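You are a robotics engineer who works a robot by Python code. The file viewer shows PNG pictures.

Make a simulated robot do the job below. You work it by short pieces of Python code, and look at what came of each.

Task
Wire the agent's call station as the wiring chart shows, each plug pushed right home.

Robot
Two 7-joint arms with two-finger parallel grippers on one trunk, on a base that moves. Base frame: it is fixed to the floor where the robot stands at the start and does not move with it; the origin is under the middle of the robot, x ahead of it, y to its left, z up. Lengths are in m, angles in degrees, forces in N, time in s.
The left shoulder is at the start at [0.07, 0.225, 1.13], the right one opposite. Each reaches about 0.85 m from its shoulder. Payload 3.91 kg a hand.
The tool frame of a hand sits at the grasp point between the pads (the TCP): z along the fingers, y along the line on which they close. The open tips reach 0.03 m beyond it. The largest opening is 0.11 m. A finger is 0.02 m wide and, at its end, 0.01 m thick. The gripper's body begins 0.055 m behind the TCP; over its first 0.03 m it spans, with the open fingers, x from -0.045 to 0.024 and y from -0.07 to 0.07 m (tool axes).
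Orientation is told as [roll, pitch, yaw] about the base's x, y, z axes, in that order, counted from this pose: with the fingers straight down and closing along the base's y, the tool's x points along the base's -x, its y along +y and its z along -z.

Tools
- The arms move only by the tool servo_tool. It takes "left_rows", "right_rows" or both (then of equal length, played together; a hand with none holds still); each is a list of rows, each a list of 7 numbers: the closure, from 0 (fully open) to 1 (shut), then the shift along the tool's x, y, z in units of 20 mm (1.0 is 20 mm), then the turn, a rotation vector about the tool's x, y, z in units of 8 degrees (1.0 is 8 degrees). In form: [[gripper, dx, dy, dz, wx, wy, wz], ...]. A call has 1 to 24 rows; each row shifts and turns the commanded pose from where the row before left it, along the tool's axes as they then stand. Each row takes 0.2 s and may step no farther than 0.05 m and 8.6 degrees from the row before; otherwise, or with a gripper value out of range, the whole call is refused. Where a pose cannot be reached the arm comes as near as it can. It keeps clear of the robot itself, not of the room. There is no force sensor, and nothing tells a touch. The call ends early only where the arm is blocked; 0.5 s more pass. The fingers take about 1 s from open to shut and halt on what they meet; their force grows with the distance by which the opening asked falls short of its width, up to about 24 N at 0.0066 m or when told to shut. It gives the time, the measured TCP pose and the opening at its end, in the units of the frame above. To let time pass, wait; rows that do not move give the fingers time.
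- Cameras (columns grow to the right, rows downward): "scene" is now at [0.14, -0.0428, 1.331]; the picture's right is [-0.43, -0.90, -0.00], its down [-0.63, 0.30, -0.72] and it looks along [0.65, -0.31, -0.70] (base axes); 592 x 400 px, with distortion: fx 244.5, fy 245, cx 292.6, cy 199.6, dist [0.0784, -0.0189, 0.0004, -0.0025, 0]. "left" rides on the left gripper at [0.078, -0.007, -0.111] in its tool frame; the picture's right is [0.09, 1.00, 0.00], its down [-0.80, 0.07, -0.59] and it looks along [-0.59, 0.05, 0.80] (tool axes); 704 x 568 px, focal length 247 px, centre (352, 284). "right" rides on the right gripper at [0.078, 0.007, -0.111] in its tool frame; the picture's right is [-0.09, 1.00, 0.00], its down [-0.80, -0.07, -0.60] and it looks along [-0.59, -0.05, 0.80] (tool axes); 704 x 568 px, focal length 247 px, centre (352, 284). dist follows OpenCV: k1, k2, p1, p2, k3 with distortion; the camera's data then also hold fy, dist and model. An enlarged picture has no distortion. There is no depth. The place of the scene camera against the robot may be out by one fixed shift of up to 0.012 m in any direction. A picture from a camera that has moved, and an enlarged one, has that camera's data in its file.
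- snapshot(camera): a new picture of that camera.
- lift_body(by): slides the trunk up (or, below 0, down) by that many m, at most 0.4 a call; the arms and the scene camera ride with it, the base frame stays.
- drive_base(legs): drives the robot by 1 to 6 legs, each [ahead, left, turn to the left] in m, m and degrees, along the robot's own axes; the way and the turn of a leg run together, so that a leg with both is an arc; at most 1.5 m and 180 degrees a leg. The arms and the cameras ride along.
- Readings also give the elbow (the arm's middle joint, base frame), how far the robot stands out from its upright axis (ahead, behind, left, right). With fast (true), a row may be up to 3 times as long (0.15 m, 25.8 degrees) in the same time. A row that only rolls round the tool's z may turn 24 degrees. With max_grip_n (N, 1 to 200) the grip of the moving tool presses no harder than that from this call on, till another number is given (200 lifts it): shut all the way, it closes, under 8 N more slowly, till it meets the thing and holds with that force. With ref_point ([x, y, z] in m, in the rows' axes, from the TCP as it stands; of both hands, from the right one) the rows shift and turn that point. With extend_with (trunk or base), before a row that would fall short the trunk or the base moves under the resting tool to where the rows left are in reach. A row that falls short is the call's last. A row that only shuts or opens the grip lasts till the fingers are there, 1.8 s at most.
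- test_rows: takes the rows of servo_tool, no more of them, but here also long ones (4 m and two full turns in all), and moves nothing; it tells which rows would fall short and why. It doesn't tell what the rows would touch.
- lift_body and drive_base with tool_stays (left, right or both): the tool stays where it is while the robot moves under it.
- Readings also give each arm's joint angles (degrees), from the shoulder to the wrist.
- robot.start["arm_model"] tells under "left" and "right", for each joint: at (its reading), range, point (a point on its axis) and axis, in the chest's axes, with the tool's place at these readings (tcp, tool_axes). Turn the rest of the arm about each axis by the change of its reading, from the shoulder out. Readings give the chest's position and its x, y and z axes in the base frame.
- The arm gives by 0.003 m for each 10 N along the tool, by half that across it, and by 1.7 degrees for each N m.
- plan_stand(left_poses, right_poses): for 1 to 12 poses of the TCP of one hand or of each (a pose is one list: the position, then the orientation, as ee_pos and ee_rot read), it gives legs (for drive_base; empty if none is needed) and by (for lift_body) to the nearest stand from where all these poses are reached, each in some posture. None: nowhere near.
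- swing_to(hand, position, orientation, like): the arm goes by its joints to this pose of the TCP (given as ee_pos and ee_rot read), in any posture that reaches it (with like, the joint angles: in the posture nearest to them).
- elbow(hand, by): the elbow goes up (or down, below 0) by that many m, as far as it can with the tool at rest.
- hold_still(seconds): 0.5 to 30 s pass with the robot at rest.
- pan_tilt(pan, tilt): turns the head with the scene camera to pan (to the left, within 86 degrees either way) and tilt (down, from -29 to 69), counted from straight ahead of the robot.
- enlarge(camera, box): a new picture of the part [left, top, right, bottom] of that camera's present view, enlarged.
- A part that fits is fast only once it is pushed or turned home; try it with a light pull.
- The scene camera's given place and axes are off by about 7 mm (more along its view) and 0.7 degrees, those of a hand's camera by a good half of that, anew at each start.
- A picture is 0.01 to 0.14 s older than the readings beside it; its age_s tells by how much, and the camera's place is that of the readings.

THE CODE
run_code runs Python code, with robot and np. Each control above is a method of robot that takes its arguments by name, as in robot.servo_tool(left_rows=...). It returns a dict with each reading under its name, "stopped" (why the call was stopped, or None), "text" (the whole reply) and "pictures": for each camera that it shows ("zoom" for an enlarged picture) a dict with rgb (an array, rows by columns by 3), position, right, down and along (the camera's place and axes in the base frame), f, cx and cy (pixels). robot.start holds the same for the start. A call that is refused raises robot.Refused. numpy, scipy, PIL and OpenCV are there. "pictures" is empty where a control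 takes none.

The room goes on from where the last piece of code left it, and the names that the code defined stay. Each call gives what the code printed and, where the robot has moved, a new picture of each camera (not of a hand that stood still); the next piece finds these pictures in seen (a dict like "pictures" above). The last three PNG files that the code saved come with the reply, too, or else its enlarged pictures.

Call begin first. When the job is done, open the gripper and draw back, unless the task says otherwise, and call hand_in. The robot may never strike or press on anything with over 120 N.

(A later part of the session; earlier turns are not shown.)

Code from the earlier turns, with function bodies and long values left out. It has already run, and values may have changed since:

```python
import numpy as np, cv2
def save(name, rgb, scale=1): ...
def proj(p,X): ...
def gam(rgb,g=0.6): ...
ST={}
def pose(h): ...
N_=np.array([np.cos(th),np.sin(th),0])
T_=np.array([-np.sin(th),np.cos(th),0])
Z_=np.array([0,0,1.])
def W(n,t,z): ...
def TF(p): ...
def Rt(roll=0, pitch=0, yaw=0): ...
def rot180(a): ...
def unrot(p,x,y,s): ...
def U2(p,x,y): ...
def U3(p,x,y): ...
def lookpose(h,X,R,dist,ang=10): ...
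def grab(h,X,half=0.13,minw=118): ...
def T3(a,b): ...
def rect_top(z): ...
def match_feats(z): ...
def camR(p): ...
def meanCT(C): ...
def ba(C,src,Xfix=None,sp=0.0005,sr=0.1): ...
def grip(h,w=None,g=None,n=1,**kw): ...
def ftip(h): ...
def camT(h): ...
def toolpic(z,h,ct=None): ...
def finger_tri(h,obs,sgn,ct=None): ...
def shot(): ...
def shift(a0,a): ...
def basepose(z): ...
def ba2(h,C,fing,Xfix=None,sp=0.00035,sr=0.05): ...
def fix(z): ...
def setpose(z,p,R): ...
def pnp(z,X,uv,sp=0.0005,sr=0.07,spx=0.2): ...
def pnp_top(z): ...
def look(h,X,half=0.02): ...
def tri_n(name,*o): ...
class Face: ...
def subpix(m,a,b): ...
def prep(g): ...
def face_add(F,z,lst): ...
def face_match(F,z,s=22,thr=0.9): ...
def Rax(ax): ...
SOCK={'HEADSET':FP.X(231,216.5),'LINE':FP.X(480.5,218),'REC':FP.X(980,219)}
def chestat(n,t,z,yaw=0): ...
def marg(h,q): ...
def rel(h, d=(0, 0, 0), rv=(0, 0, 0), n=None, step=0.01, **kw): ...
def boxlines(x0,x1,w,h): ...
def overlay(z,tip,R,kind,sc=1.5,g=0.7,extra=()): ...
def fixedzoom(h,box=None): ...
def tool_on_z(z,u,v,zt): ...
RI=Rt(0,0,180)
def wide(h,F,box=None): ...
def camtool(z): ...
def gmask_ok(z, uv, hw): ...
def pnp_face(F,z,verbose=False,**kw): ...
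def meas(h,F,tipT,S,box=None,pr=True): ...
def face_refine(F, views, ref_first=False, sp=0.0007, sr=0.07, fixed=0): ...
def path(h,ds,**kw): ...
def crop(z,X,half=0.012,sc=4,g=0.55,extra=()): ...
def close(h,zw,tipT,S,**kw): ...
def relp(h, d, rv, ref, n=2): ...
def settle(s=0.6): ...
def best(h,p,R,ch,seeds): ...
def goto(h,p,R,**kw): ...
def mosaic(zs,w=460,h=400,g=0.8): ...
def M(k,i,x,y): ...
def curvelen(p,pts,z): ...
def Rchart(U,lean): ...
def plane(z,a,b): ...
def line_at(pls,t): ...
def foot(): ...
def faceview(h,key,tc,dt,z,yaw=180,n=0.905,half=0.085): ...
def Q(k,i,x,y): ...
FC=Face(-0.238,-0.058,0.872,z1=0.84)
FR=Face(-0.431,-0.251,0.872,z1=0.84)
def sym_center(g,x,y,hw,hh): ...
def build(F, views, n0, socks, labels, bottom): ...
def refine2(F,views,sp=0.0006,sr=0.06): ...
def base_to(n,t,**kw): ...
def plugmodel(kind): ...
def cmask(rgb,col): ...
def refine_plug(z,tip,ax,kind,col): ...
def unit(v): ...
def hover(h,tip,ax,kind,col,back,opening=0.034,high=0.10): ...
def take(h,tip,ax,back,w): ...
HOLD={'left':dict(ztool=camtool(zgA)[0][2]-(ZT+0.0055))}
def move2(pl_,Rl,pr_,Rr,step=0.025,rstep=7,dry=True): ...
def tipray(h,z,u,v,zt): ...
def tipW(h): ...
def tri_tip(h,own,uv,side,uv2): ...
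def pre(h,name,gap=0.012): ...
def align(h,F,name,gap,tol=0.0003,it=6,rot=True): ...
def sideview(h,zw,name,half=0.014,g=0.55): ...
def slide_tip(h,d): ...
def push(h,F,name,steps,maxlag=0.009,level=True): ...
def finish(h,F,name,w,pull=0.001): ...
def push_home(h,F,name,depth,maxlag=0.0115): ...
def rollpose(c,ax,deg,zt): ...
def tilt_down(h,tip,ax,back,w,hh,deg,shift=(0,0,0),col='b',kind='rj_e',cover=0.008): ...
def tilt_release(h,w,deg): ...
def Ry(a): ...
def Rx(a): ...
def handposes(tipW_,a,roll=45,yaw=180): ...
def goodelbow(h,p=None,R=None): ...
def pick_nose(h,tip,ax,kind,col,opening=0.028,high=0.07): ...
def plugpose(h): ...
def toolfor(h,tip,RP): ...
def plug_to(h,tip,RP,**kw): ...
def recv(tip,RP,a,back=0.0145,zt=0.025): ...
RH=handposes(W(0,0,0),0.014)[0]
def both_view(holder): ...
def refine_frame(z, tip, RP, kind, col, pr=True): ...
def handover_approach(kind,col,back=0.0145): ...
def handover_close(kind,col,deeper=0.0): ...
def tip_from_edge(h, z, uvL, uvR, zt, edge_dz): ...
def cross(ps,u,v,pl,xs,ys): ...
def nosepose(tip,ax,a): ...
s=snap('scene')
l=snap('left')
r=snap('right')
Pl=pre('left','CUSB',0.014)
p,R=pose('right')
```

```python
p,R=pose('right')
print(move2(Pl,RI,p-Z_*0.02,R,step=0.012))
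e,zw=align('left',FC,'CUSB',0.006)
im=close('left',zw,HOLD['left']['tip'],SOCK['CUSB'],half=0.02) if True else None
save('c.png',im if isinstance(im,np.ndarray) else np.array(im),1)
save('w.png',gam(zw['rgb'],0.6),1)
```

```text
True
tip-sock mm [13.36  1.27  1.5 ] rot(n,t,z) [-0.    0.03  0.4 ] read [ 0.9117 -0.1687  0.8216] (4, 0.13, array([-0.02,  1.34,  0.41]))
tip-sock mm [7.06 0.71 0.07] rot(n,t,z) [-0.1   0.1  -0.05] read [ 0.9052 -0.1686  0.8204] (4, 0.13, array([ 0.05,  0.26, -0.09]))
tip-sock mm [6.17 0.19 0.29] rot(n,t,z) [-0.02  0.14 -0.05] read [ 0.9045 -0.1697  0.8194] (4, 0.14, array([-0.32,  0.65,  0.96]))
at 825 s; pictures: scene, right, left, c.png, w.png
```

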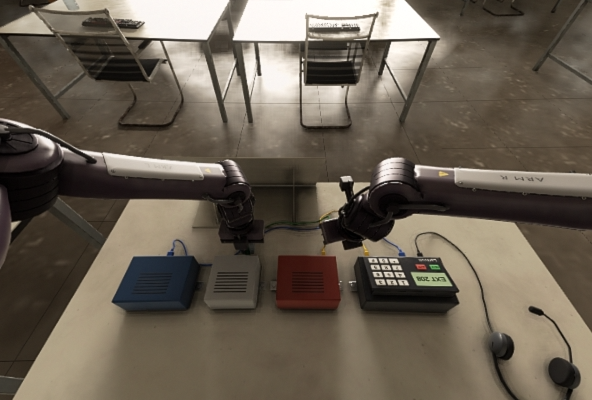

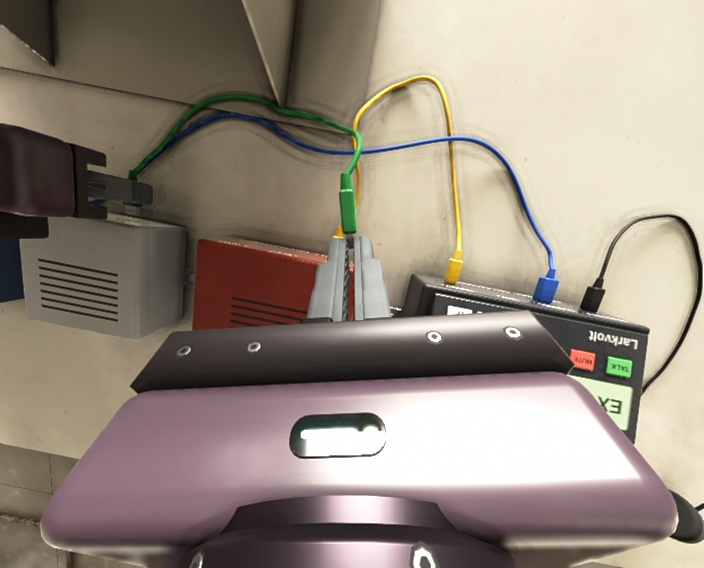

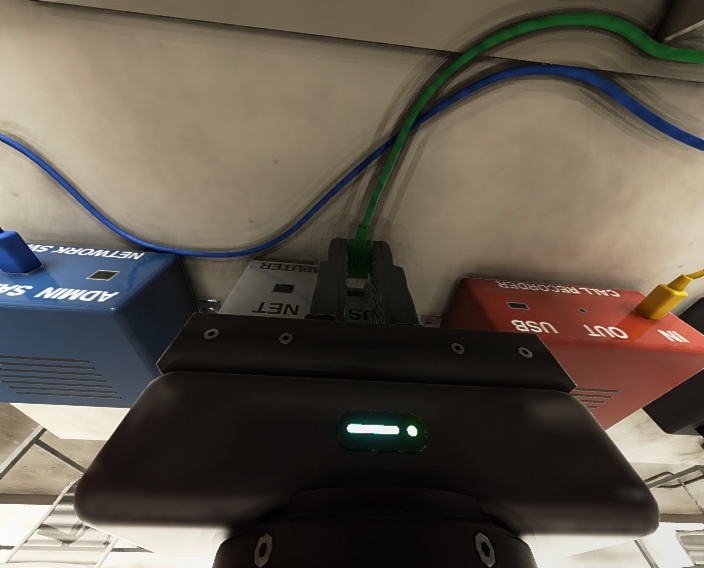

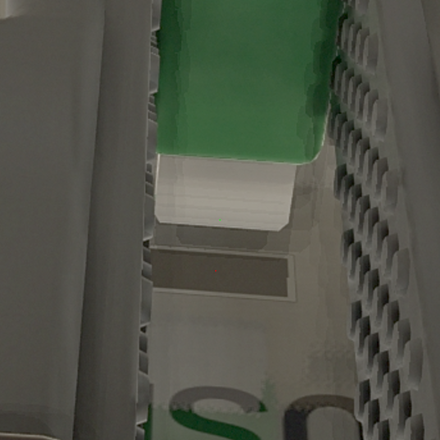

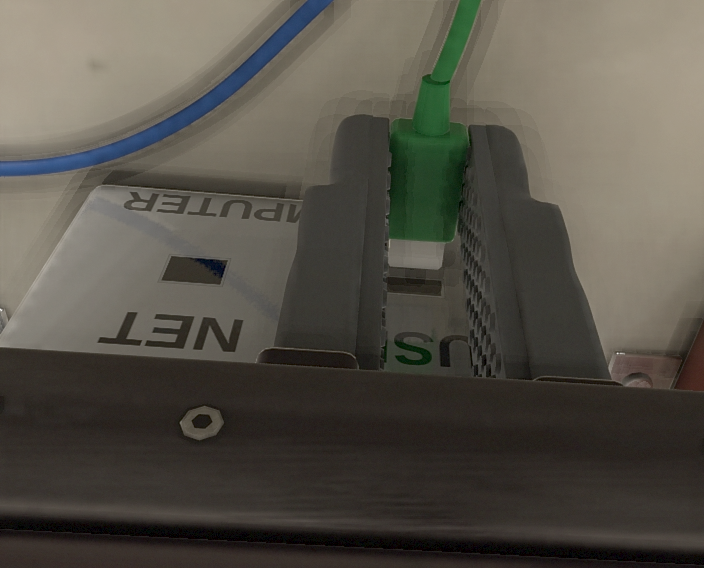

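```python
e,zw=align('left',FC,'CUSB',0.0025)
def usbcheck(h,zw,name):
    S=SOCK[name]; tipT=HOLD[h]['tip']
    zf=setpose(fixedzoom(h),zw['position'],camR(zw)); tp,Rr=camtool(zf); tip=tp+Rr@tipT
    ex=[(S+T_*a*0.006+Z_*b*0.00225,(255,0,0)) for a in(-1,1) for b in(-1,1)]+[(tip+Rr@np.array([0,a*0.006,-0.00225]),(0,255,0)) for a in(-1,1)]
    c=proj(zf,tip)[0]; 
    im=gam(zf['rgb'],0.55); sc=4; hw=110
    x0,y0=int(c[0]-hw),int(c[1]-hw*0.7); sub=cv2.resize(im[y0:y0+int(hw*1.6),x0:x0+2*hw],None,fx=sc,fy=sc,interpolation=cv2.INTER_CUBIC)
    for X,col in ex:
        u=(proj(zf,X)[0]-[x0,y0]+0.5)*sc-0.5; cv2.circle(sub,tuple(int(round(v)) for v in u),3,col,-1)
    return sub,zf
im,zf=usbcheck('left',zw,'CUSB'); save('c.png',im,1)
```

```text
tip-sock mm [6.17 0.19 0.28] rot(n,t,z) [-0.01  0.15 -0.05] read [ 0.9045 -0.1697  0.8194] (4, 0.13, array([-0.33,  0.64,  0.94]))
tip-sock mm [3.86 0.1  0.1 ] rot(n,t,z) [-0.06  0.14  0.  ] read [ 0.9028 -0.1688  0.8203] (4, 0.14, array([-0.45,  0.6 , -0.02]))
tip-sock mm [ 1.82 -0.44 -0.64] rot(n,t,z) [-0.02  0.12 -0.02] read [ 0.8999 -0.1702  0.8193] (4, 0.12, array([0.76, 0.86, 0.37]))
tip-sock mm [ 2.21 -0.04  0.03] rot(n,t,z) [-0.02  0.12 -0.02] read [ 0.9011 -0.1693  0.8205] (4, 0.11, array([0.41, 0.61, 0.19]))
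at 830 s; pictures: scene, left, c.png
```

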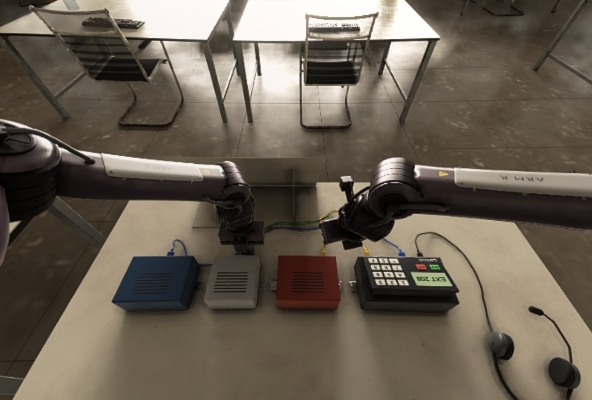

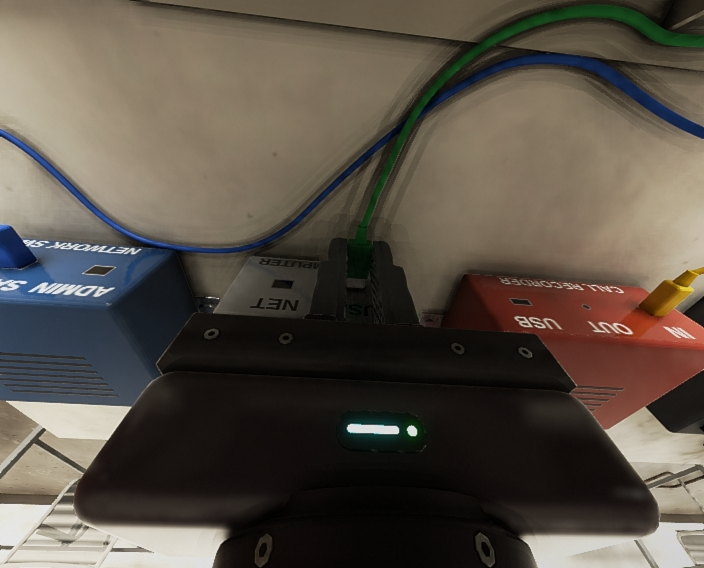

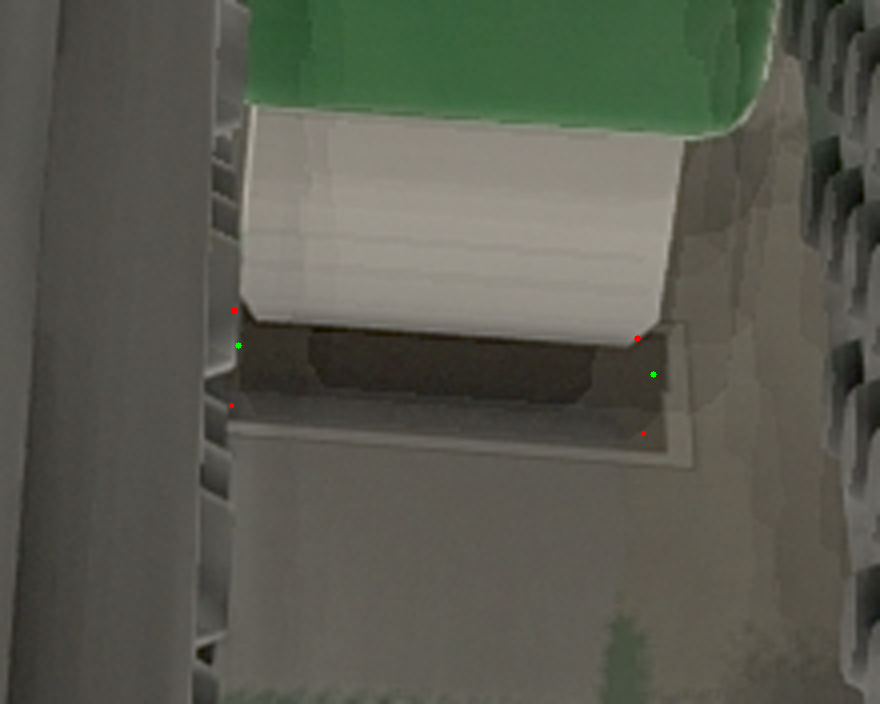

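```python
zr=look('right',SOCK['CUSB']+N_*0.01)
save('r.png',cv2.resize(gam(zr['rgb'],0.6),None,fx=1.5,fy=1.5,interpolation=cv2.INTER_CUBIC),1)
print(TF(zr['position']))
```

```text
[ 0.9065 -0.4133  1.0586]
at 830 s; pictures: r.png
```

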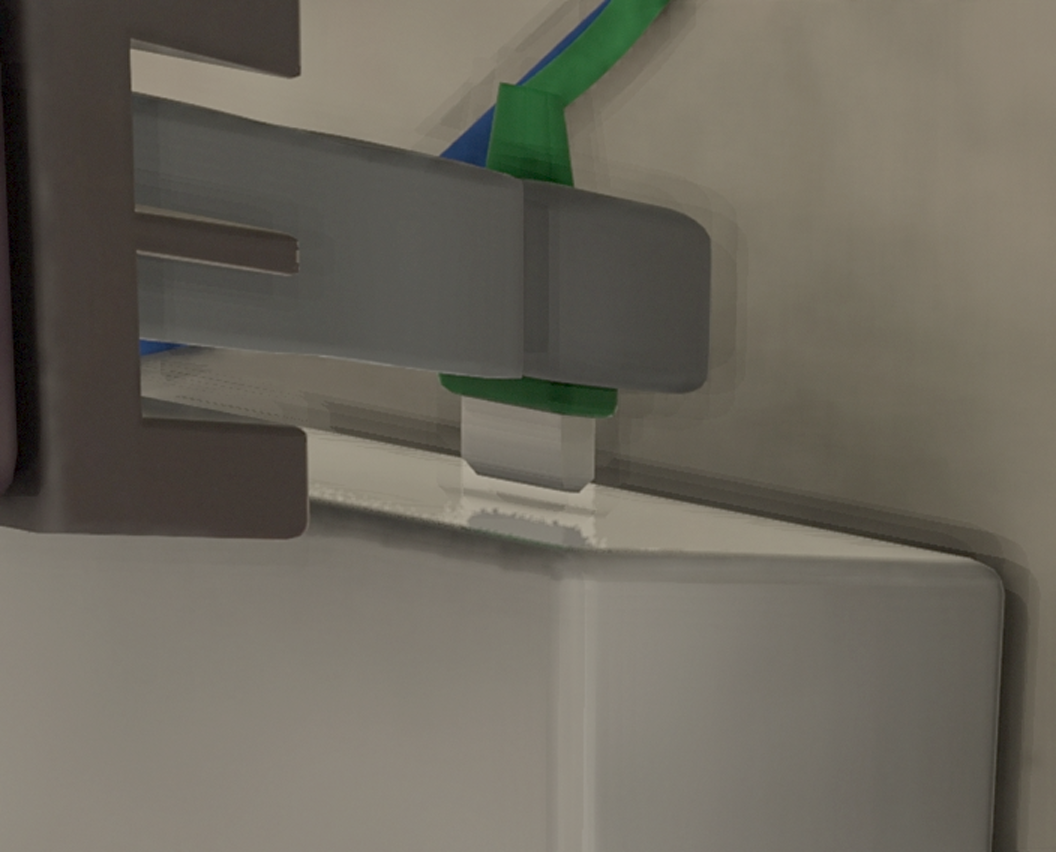

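```python
HOLD['left'].pop('cmd',None)
e,zw=push('left',FC,'CUSB',[0.0015,0.0015,0.0015,0.0015],maxlag=0.0022)
im,zf=usbcheck('left',zw,'CUSB'); save('c.png',im,1)
```

```text
cmd 0.7 tip [ 1.19 -0.29  0.09] lag 0.5 rot [-0.02  0.1  -0.02] w 0.015 (4, 0.15)
cmd -0.8 tip [-0.5   0.01  0.1 ] lag 0.3 rot [ 0.08  0.06 -0.07] w 0.015 (7, 0.15)
cmd -2.3 tip [-1.01 -0.38  0.5 ] lag 1.3 rot [0.04 0.08 0.02] w 0.015 (5, 0.05)
cmd -3.8 tip [-2.19 -0.28  0.13] lag 1.6 rot [ 0.08 -0.11  0.04] w 0.015 (6, 0.13)
at 834 s; pictures: scene, left, c.png
```

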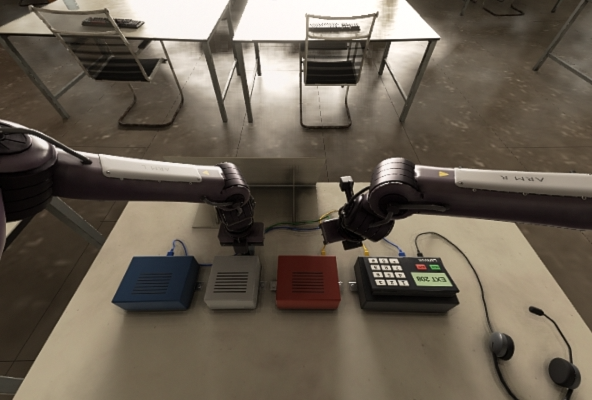

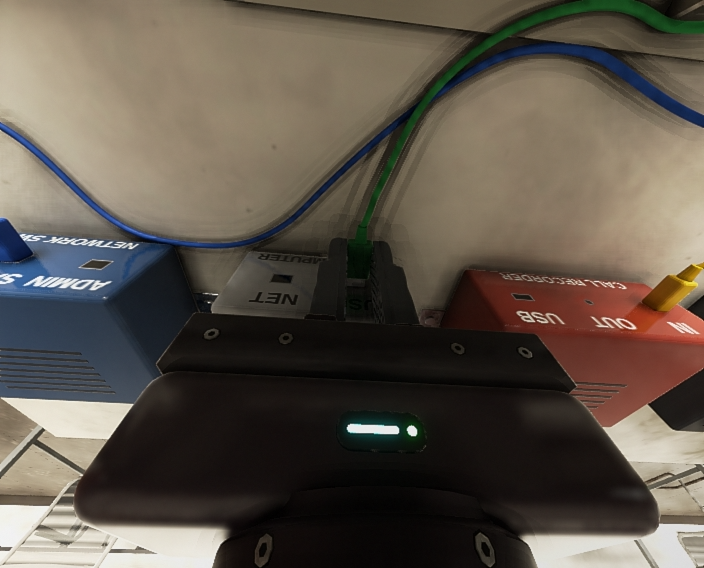

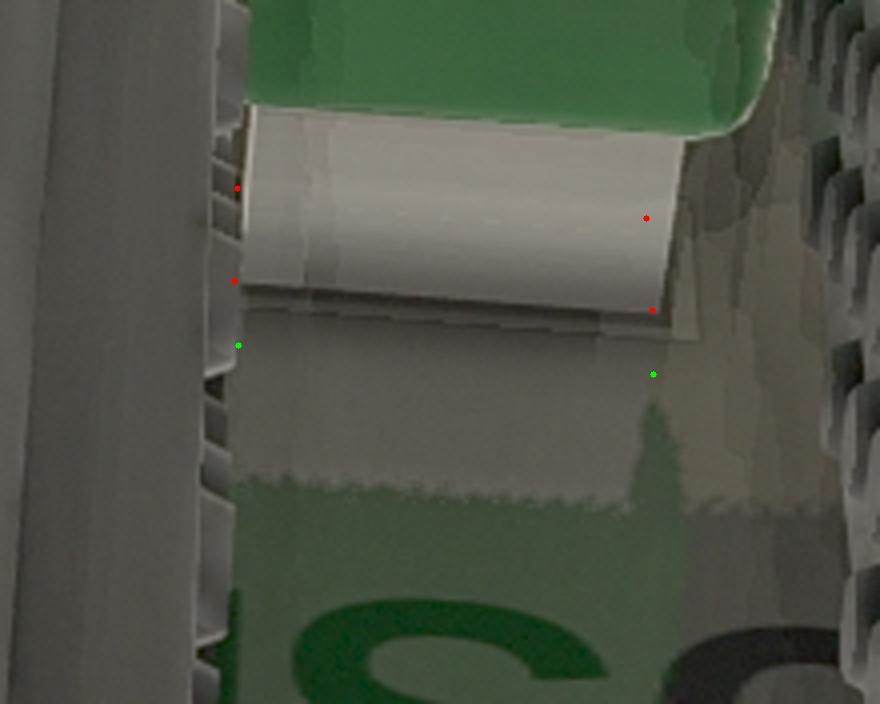

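```python
e,zw=push_home('left',FC,'CUSB',0.0093)
im,zf=usbcheck('left',zw,'CUSB'); save('c.png',im,1)
zr=look('right',SOCK['CUSB']+N_*0.01)
save('r.png',cv2.resize(gam(zr['rgb'],0.6),None,fx=1.5,fy=1.5,interpolation=cv2.INTER_CUBIC),1)
```

```text
cmd -6.8 tip [-3.69 -0.11  0.09] lag 3.1 rot [ 0.06 -0.44  0.04] w 0.015 (6, 0.06)
cmd -9.8 tip [-4.38 -0.16  0.05] lag 5.4 rot [ 0.07 -0.03  0.14] w 0.015 (7, 0.13)
cmd -11.6 tip [-4.86 -0.25  0.23] lag 6.7 rot [ 0.08 -0.18  0.15] w 0.015 (6, 0.09)
cmd -13.4 tip [-8.   -0.34  0.14] lag 5.4 rot [ 0.07 -0.04  0.13] w 0.015 (6, 0.08)
cmd -15.2 tip [-9.24 -0.32  0.12] lag 6.0 rot [ 0.09 -0.23  0.07] w 0.015 (6, 0.09)
cmd -17.0 tip [-9.11 -0.37  0.17] lag 7.9 rot [ 0.06 -0.56  0.24] w 0.015 (6, 0.08)
at 842 s; pictures: scene, left, c.png, r.png
```

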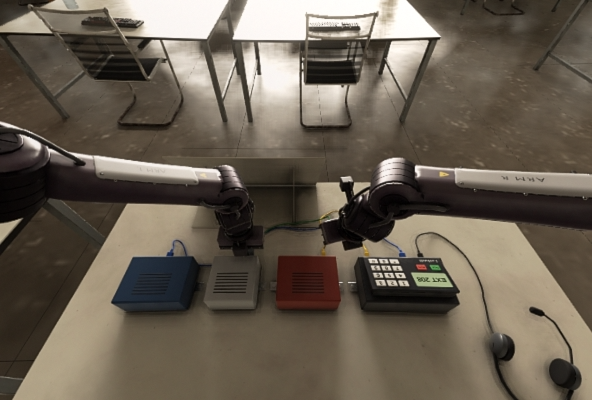

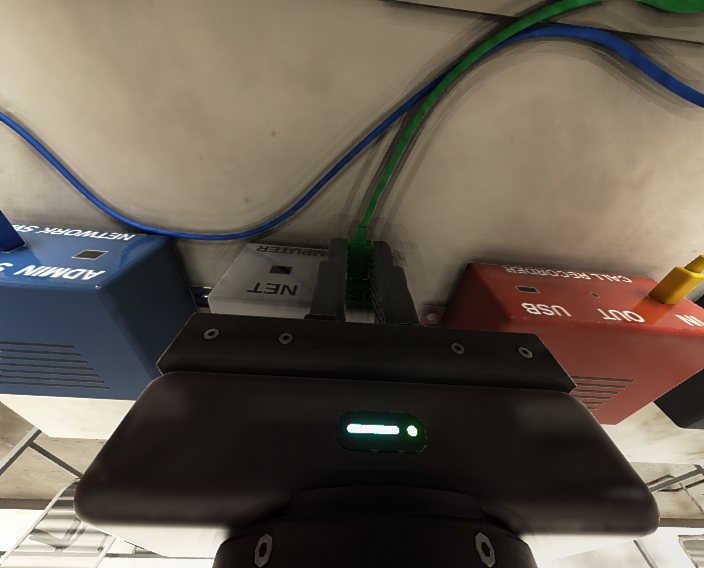

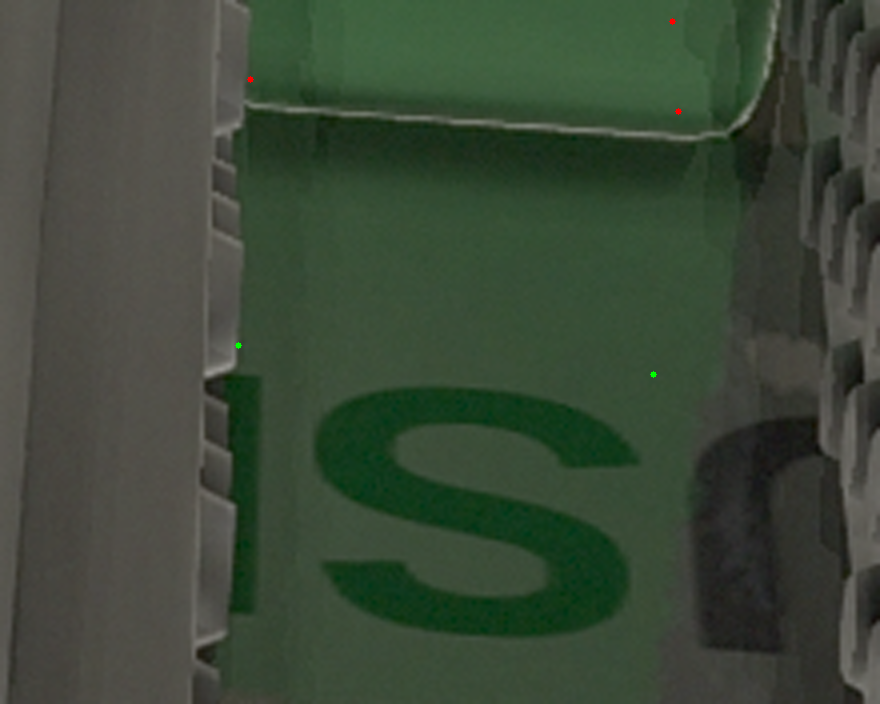

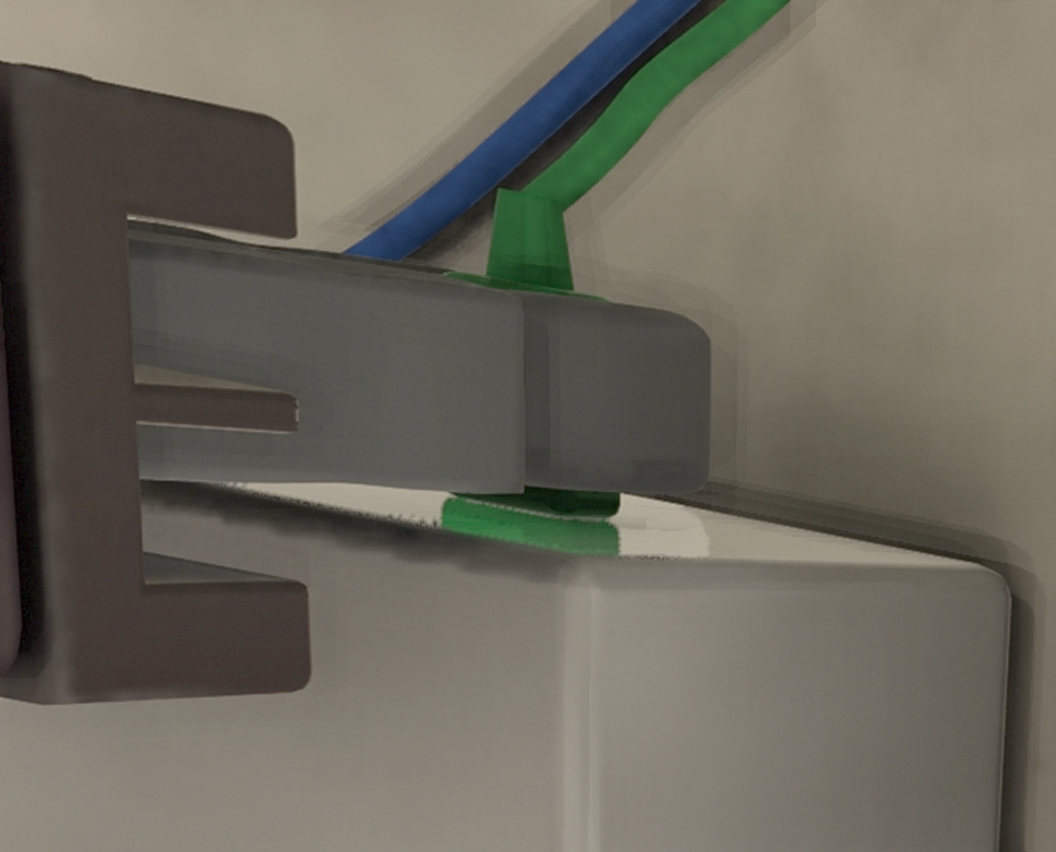

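```python
print(finish('left',FC,'CUSB',0.016))
zl=look('left',SOCK['CUSB']+N_*0.01)
save('l.png',gam(zl['rgb'],0.6),1)
zr=look('right',SOCK['CUSB']+N_*0.01)
save('r.png',gam(zr['rgb'],0.6),1)
print(RH, TF(RH[:,0]),TF(RH[:,1]),TF(RH[:,2]))
```

```text
tip-sock mm [-9.12 -0.37  0.29] rot(n,t,z) [ 0.18  0.38 -0.05] read [ 0.8876 -0.171   0.8196] (6, 0.07, array([1.13, 1.14, 0.43]))
tip-sock mm [-9.15 -0.34  0.27] rot(n,t,z) [ 0.08  0.59 -0.06] read [ 0.8878 -0.171   0.8196] (6, 0.05, array([0.96, 1.18, 0.62]))
tip-sock mm [-9.07 -0.37  0.3 ] rot(n,t,z) [0.03 0.22 0.04] read [ 0.8876 -0.1709  0.8197] (6, 0.08, array([0.47, 0.89, 0.34]))
True
[[ 0.9829 -0.1301  0.1301]
 [-0.184  -0.695   0.695 ]
 [ 0.     -0.7071 -0.7071]] [ 1. -0.  0.] [-0.     -0.7071 -0.7071] [ 0.      0.7071 -0.7071]
at 851 s; pictures: scene, left, l.png, r.png
```

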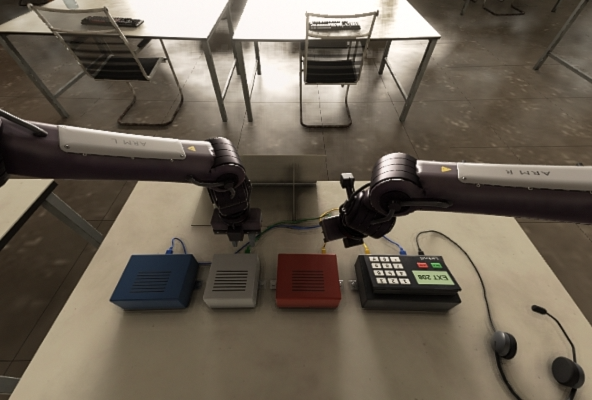

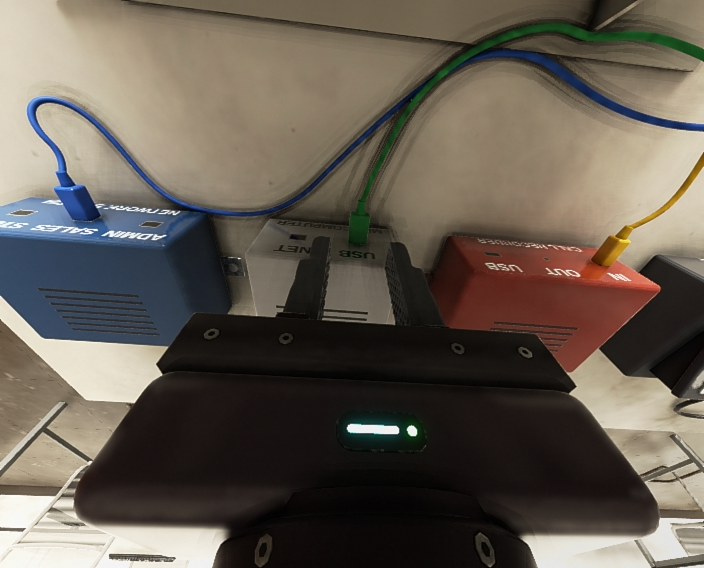

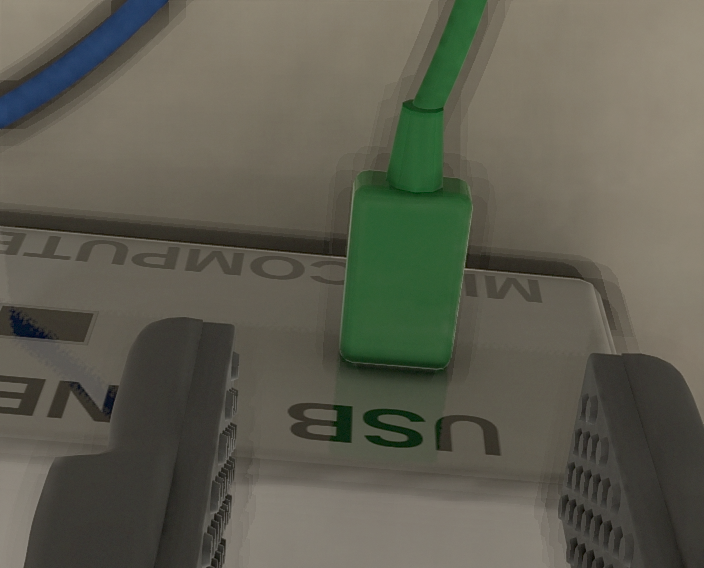

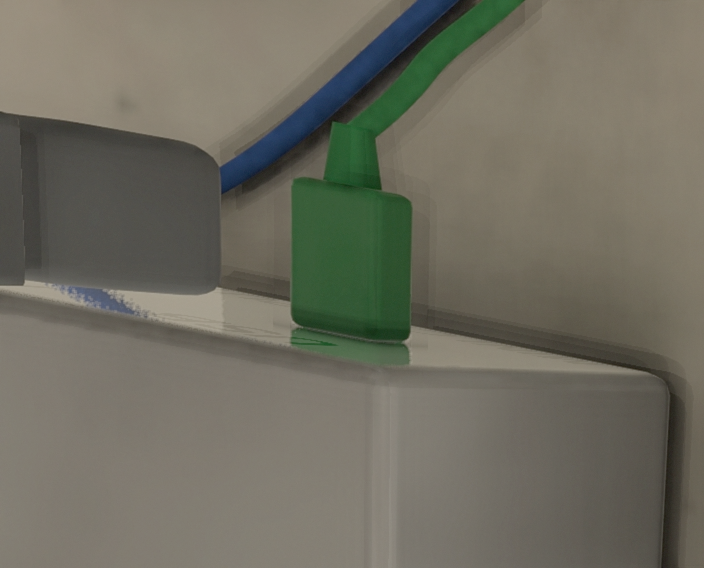

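```python
XHo=W(0.85,-0.30,0.96)
print(goto('left',W(0.87,-0.12,0.99),RI,step=0.03))
grip('left',0.034)
print(plug_to('right',XHo,RH,step=0.02))
pB,RB=recv(*plugpose('right'),0.0095)
print(goto('left',pB-RB[:,2]*0.10,RB))
for h in ('left','right'): print(h,TF(pose(h)[0]),ST[h+'_ee_rot'],ST[h+'_gripper_width'],ST[h+'_joint angles'])
```

```text
move err left [ 0.0006 -0.0014  0.0014] 0.41
True
move err right [ 0.0012 -0.0016  0.0001] 0.2
True
move err left [-0.0011  0.001   0.0013] 0.22
True
left [ 0.8743 -0.2125  1.0493] [45.2, 0.0, 169.2] 0.0341 [103.0, 57.0, -107.9, 110.0, -41.2, 29.0, -25.9]
right [ 0.8376 -0.3186  0.9776] [-47.7, 17.4, 151.1] 0.0037 [75.9, 56.1, -98.7, 127.4, -24.5, -22.0, -29.5]
at 860 s; pictures: scene, right, left
```

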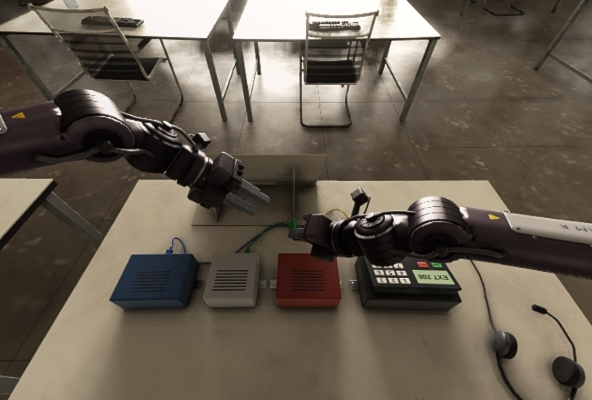

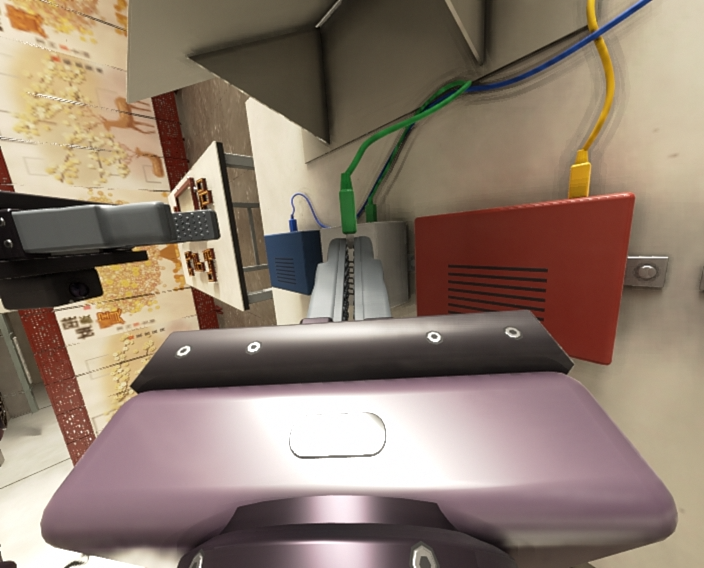

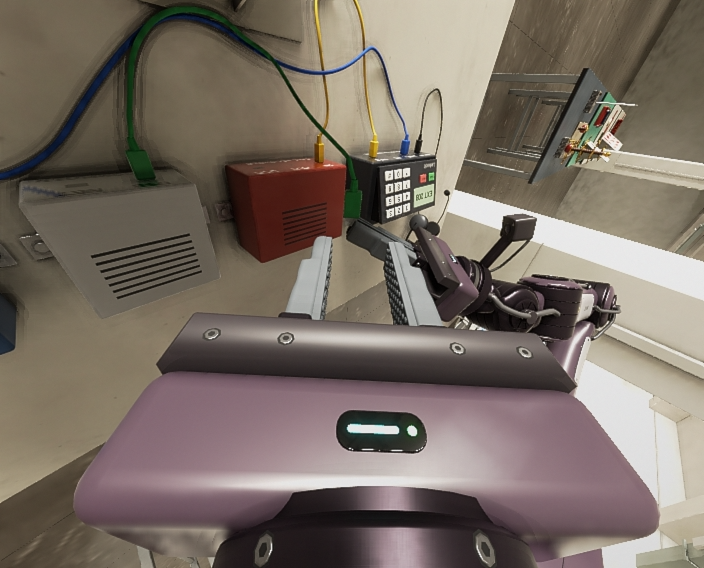

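```python
print(goto('left',pB-RB[:,2]*0.04,RB,step=0.015))
z,t2,R2=handover_approach('usb','g',back=0.015)
zr=look('right',tipW('right')+plugpose('right')[1][:,0]*0.02)
save('h.png',np.hstack([overlay(z,t2,R2,'usb',sc=1),gam(zr['rgb'],0.7)]),1)
```

```text
True
refine: along 0.3 y -2.8 yaw 0.6 width 15.6
plug in left tool [-24.5067  -3.3331  63.9423]
refine: along 0.8 y -0.3 yaw 0.3 width 15.5
plug in left tool [-27.0701   0.8493  38.8765]
refine: along -1.0 y 0.1 yaw 0.2 width 15.6
plug in left tool [-24.8411   0.0167  26.7233]
refine: along -0.3 y -0.7 yaw 0.2 width 15.6
plug in left tool [-23.7101   0.3018  24.3299]
at 866 s; pictures: scene, left, h.png
```

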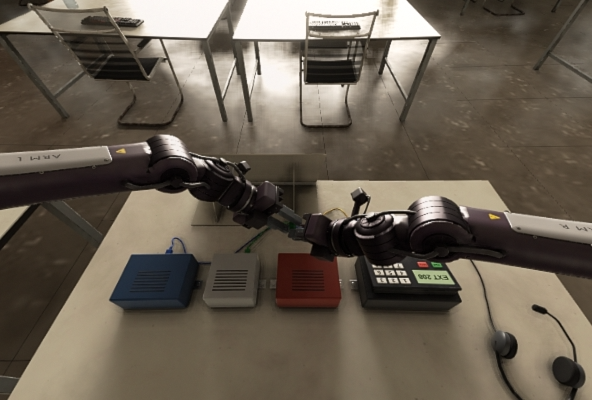

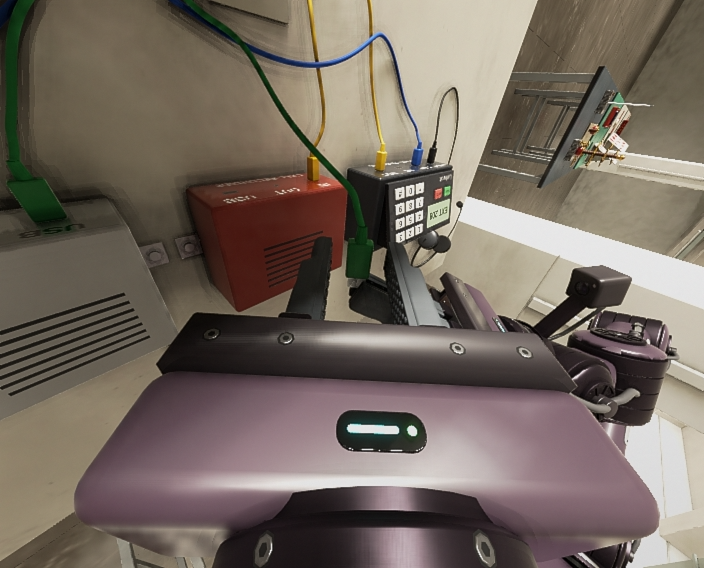

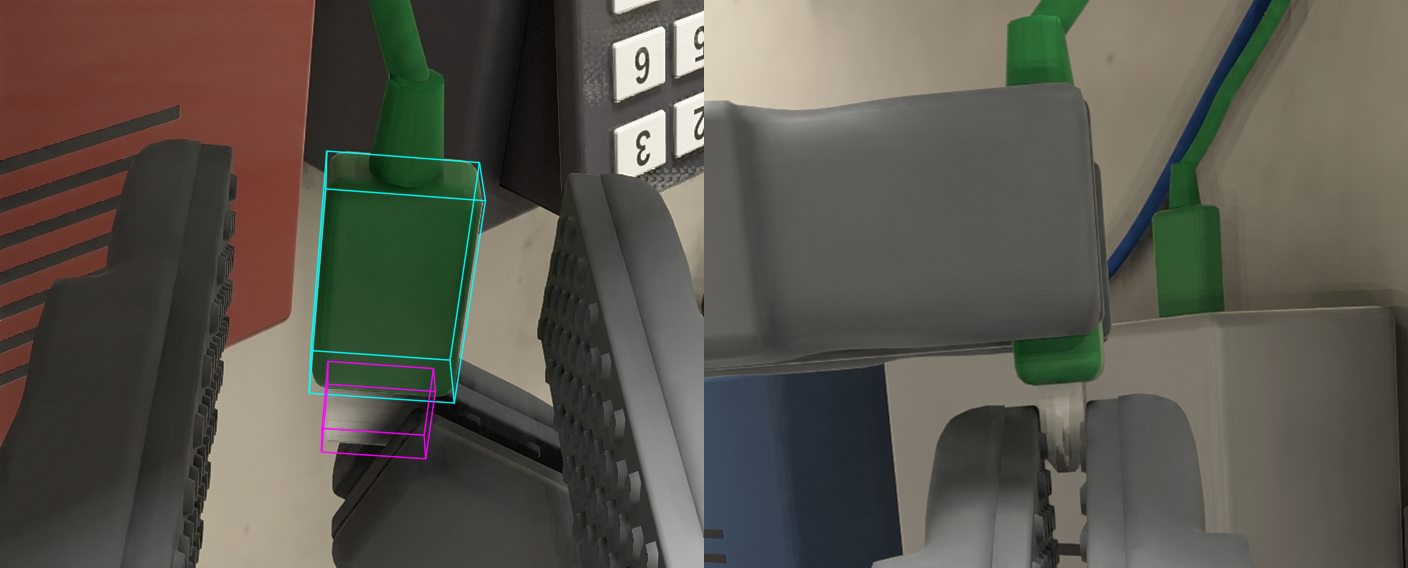

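```python
z=handover_close('usb','g',0.0008)
own,oth,tip,RP,im=both_view('left')
save('h.png',im,1)
print(HOLD['left'])
```

```text
left width 0.0152
refine: along -2.0 y 0.5 yaw 0.2 width 12.5
[-0.026   0.0005  0.026 ] 0.0151
{'tip': array([-0.026 ,  0.0005,  0.026 ]), 'R': array([[1., 0., 0.],
       [0., 1., 0.],
       [0., 0., 1.]]), 'kind': 'usb'}
at 873 s; pictures: scene, right, left, h.png
```

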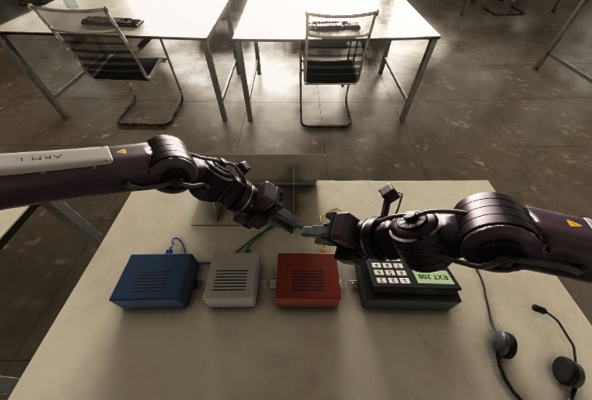

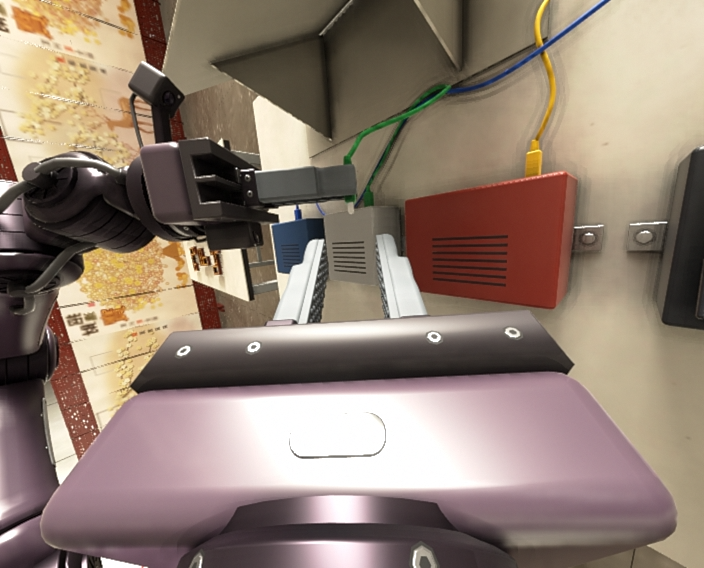

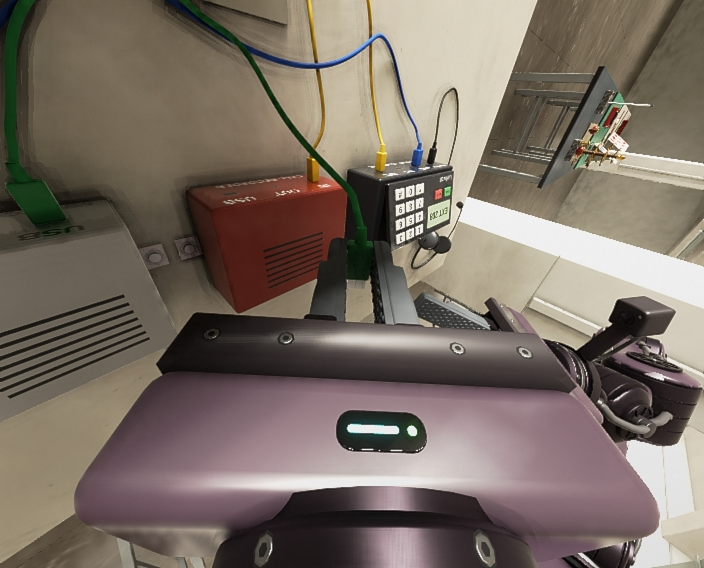

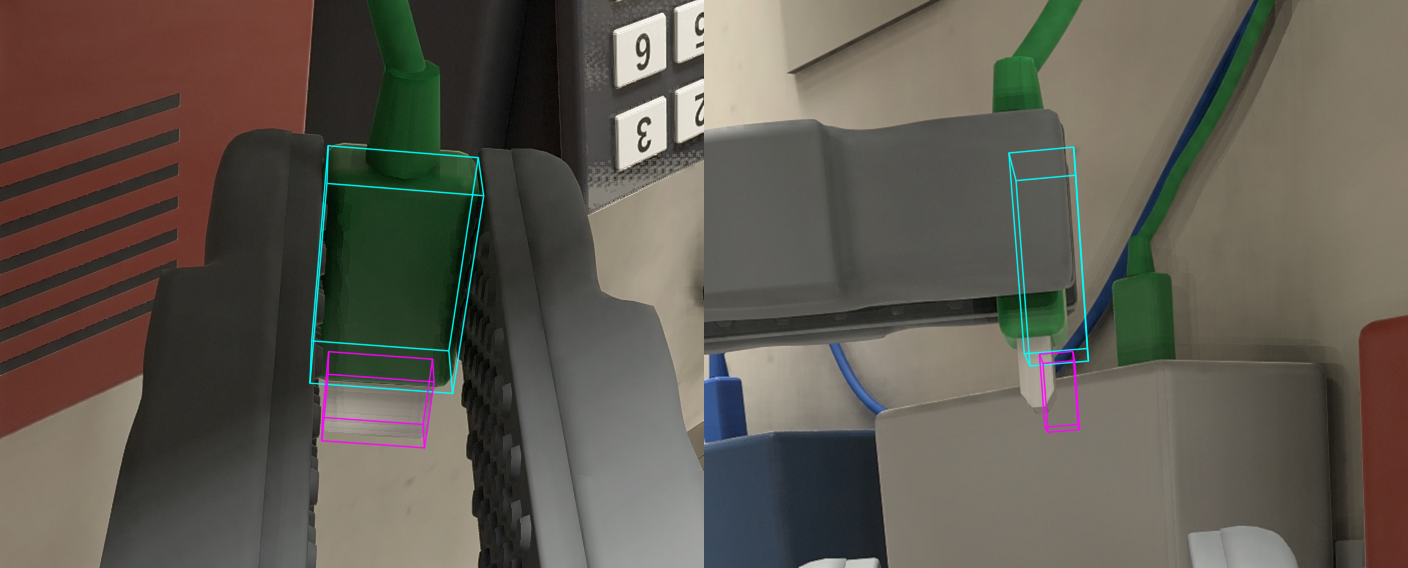

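```python
HOLD['left']['tip']=np.array([-0.024,0.0002,0.025])
print(goto('right',W(0.80,-0.56,1.02),Rt(0,0,180)@Ry(0)))
Pl=pre('left','RUSB',0.014); q=TF(Pl)
print(goto('left',W(q[0],q[1],0.93),RI,step=0.015))
zf=fixedzoom('left'); tp,Rr=camtool(zf); tip=tp+Rr@HOLD['left']['tip']; c=proj(zf,tip)[0]
im=gam(zf['rgb'],0.55); sc=4; hw=110
x0,y0=int(c[0]-hw),int(c[1]-hw*0.7); sub=cv2.resize(im[y0:y0+int(hw*1.6),x0:x0+2*hw],None,fx=sc,fy=sc,interpolation=cv2.INTER_CUBIC)
for a in (-1,1):
    u=(proj(zf,tip+Rr@np.array([0,a*0.006,-0.00225]))[0]-[x0,y0]+0.5)*sc-0.5; cv2.circle(sub,tuple(int(round(v)) for v in u),3,(0,255,0),-1)
save('c.png',sub,1)
for h in ('left','right'): print(h,TF(pose(h)[0]),ST[h+'_ee_rot'],ST[h+'_gripper_width'],ST[h+'_joint angles'])
```

```text
True
move err left [ 0.0018  0.0015 -0.0011] 0.14
True
left [ 0.9116 -0.2887  0.9297] [0.2, -0.1, 169.3] 0.0151 [102.0, 6.3, -119.5, 80.2, -63.8, 16.4, -15.5]
right [ 0.7981 -0.5616  1.0199] [-0.1, 0.3, 169.6] 0.0304 [113.9, 62.7, -111.1, 123.2, -84.1, 8.6, -31.3]
at 879 s; pictures: scene, right, left, c.png
```

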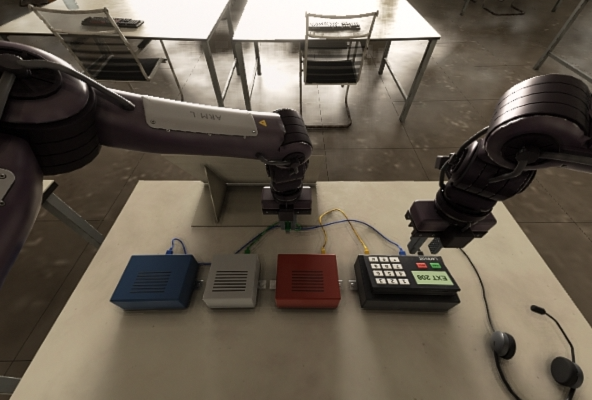

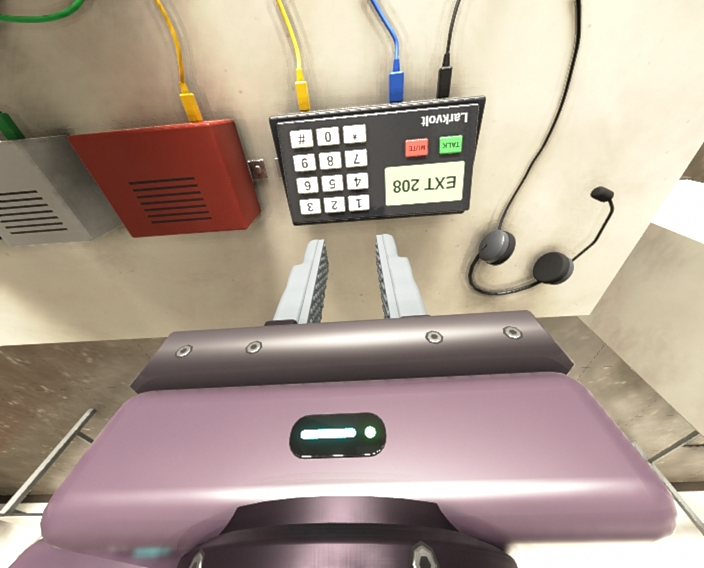

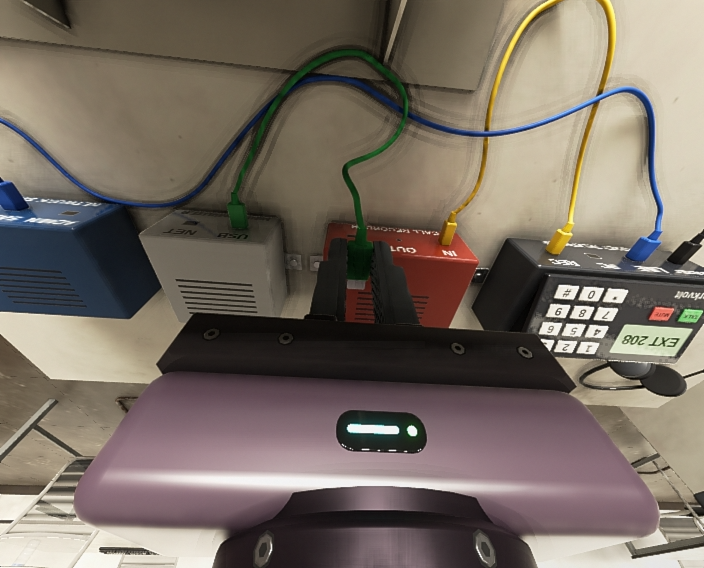

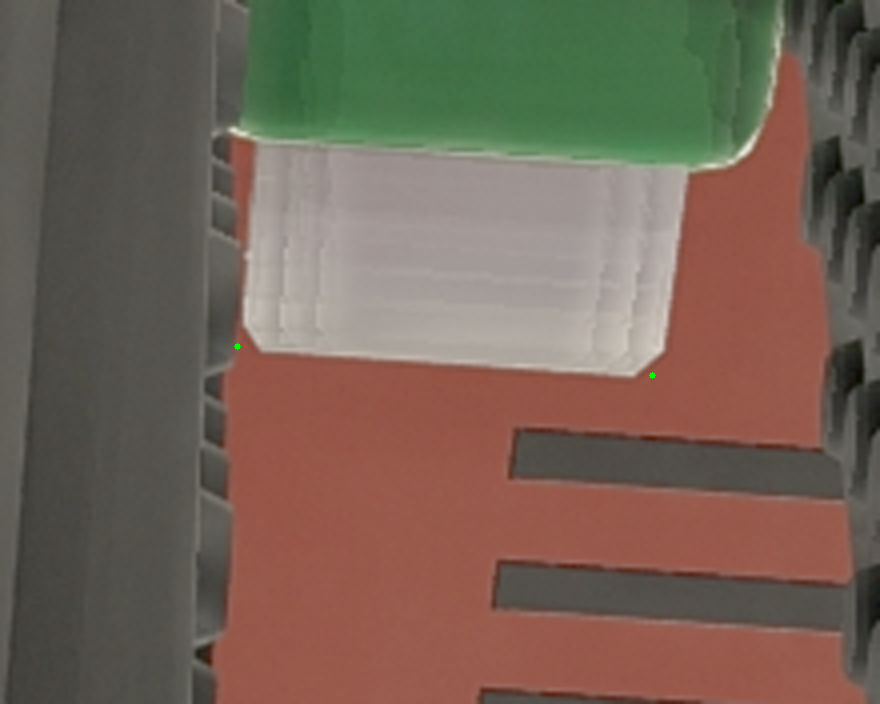

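```python
HOLD['left']['tip']=np.array([-0.0247,0.0003,0.0245])
Pl=pre('left','RUSB',0.014)
print(goto('left',Pl,RI,step=0.012))
e,zw=align('left',FR,'RUSB',0.006)
e,zw=align('left',FR,'RUSB',0.0025)
im,zf=usbcheck('left',zw,'RUSB'); save('c.png',im,1)
save('w.png',gam(zw['rgb'],0.6),1)
```

```text
True
tip-sock mm [13.62  0.13  1.39] rot(n,t,z) [-0.07 -0.22 -0.1 ] read [ 0.9105 -0.2892  0.8216] (3, 0.1, array([ 0.66, -0.62,  1.06]))
tip-sock mm [ 7.48 -0.03  0.07] rot(n,t,z) [-0.05 -0.18 -0.04] read [ 0.9061 -0.2896  0.8196] (4, 0.09, array([-0.33, -0.04,  1.62]))
tip-sock mm [6.49 0.66 0.52] rot(n,t,z) [-0.08 -0.13  0.01] read [ 0.9048 -0.2872  0.8207] (6, 0.08, array([ 0.55, -0.78,  1.48]))
tip-sock mm [ 6.72 -0.22  0.05] rot(n,t,z) [-0.02 -0.18 -0.02] read [ 0.905  -0.2892  0.8202] (4, 0.08, array([ 0.56, -0.91,  1.24]))
tip-sock mm [ 6.73 -0.22  0.05] rot(n,t,z) [-0.02 -0.18 -0.02] read [ 0.905  -0.2892  0.8202] (4, 0.07, array([ 0.57, -0.9 ,  1.25]))
tip-sock mm [ 2.92 -0.23 -0.19] rot(n,t,z) [ 0.01 -0.19 -0.04] read [ 0.9016 -0.2902  0.8191] (5, 0.06, array([-0.11, -0.17,  1.78]))
at 889 s; pictures: scene, left, c.png, w.png
```

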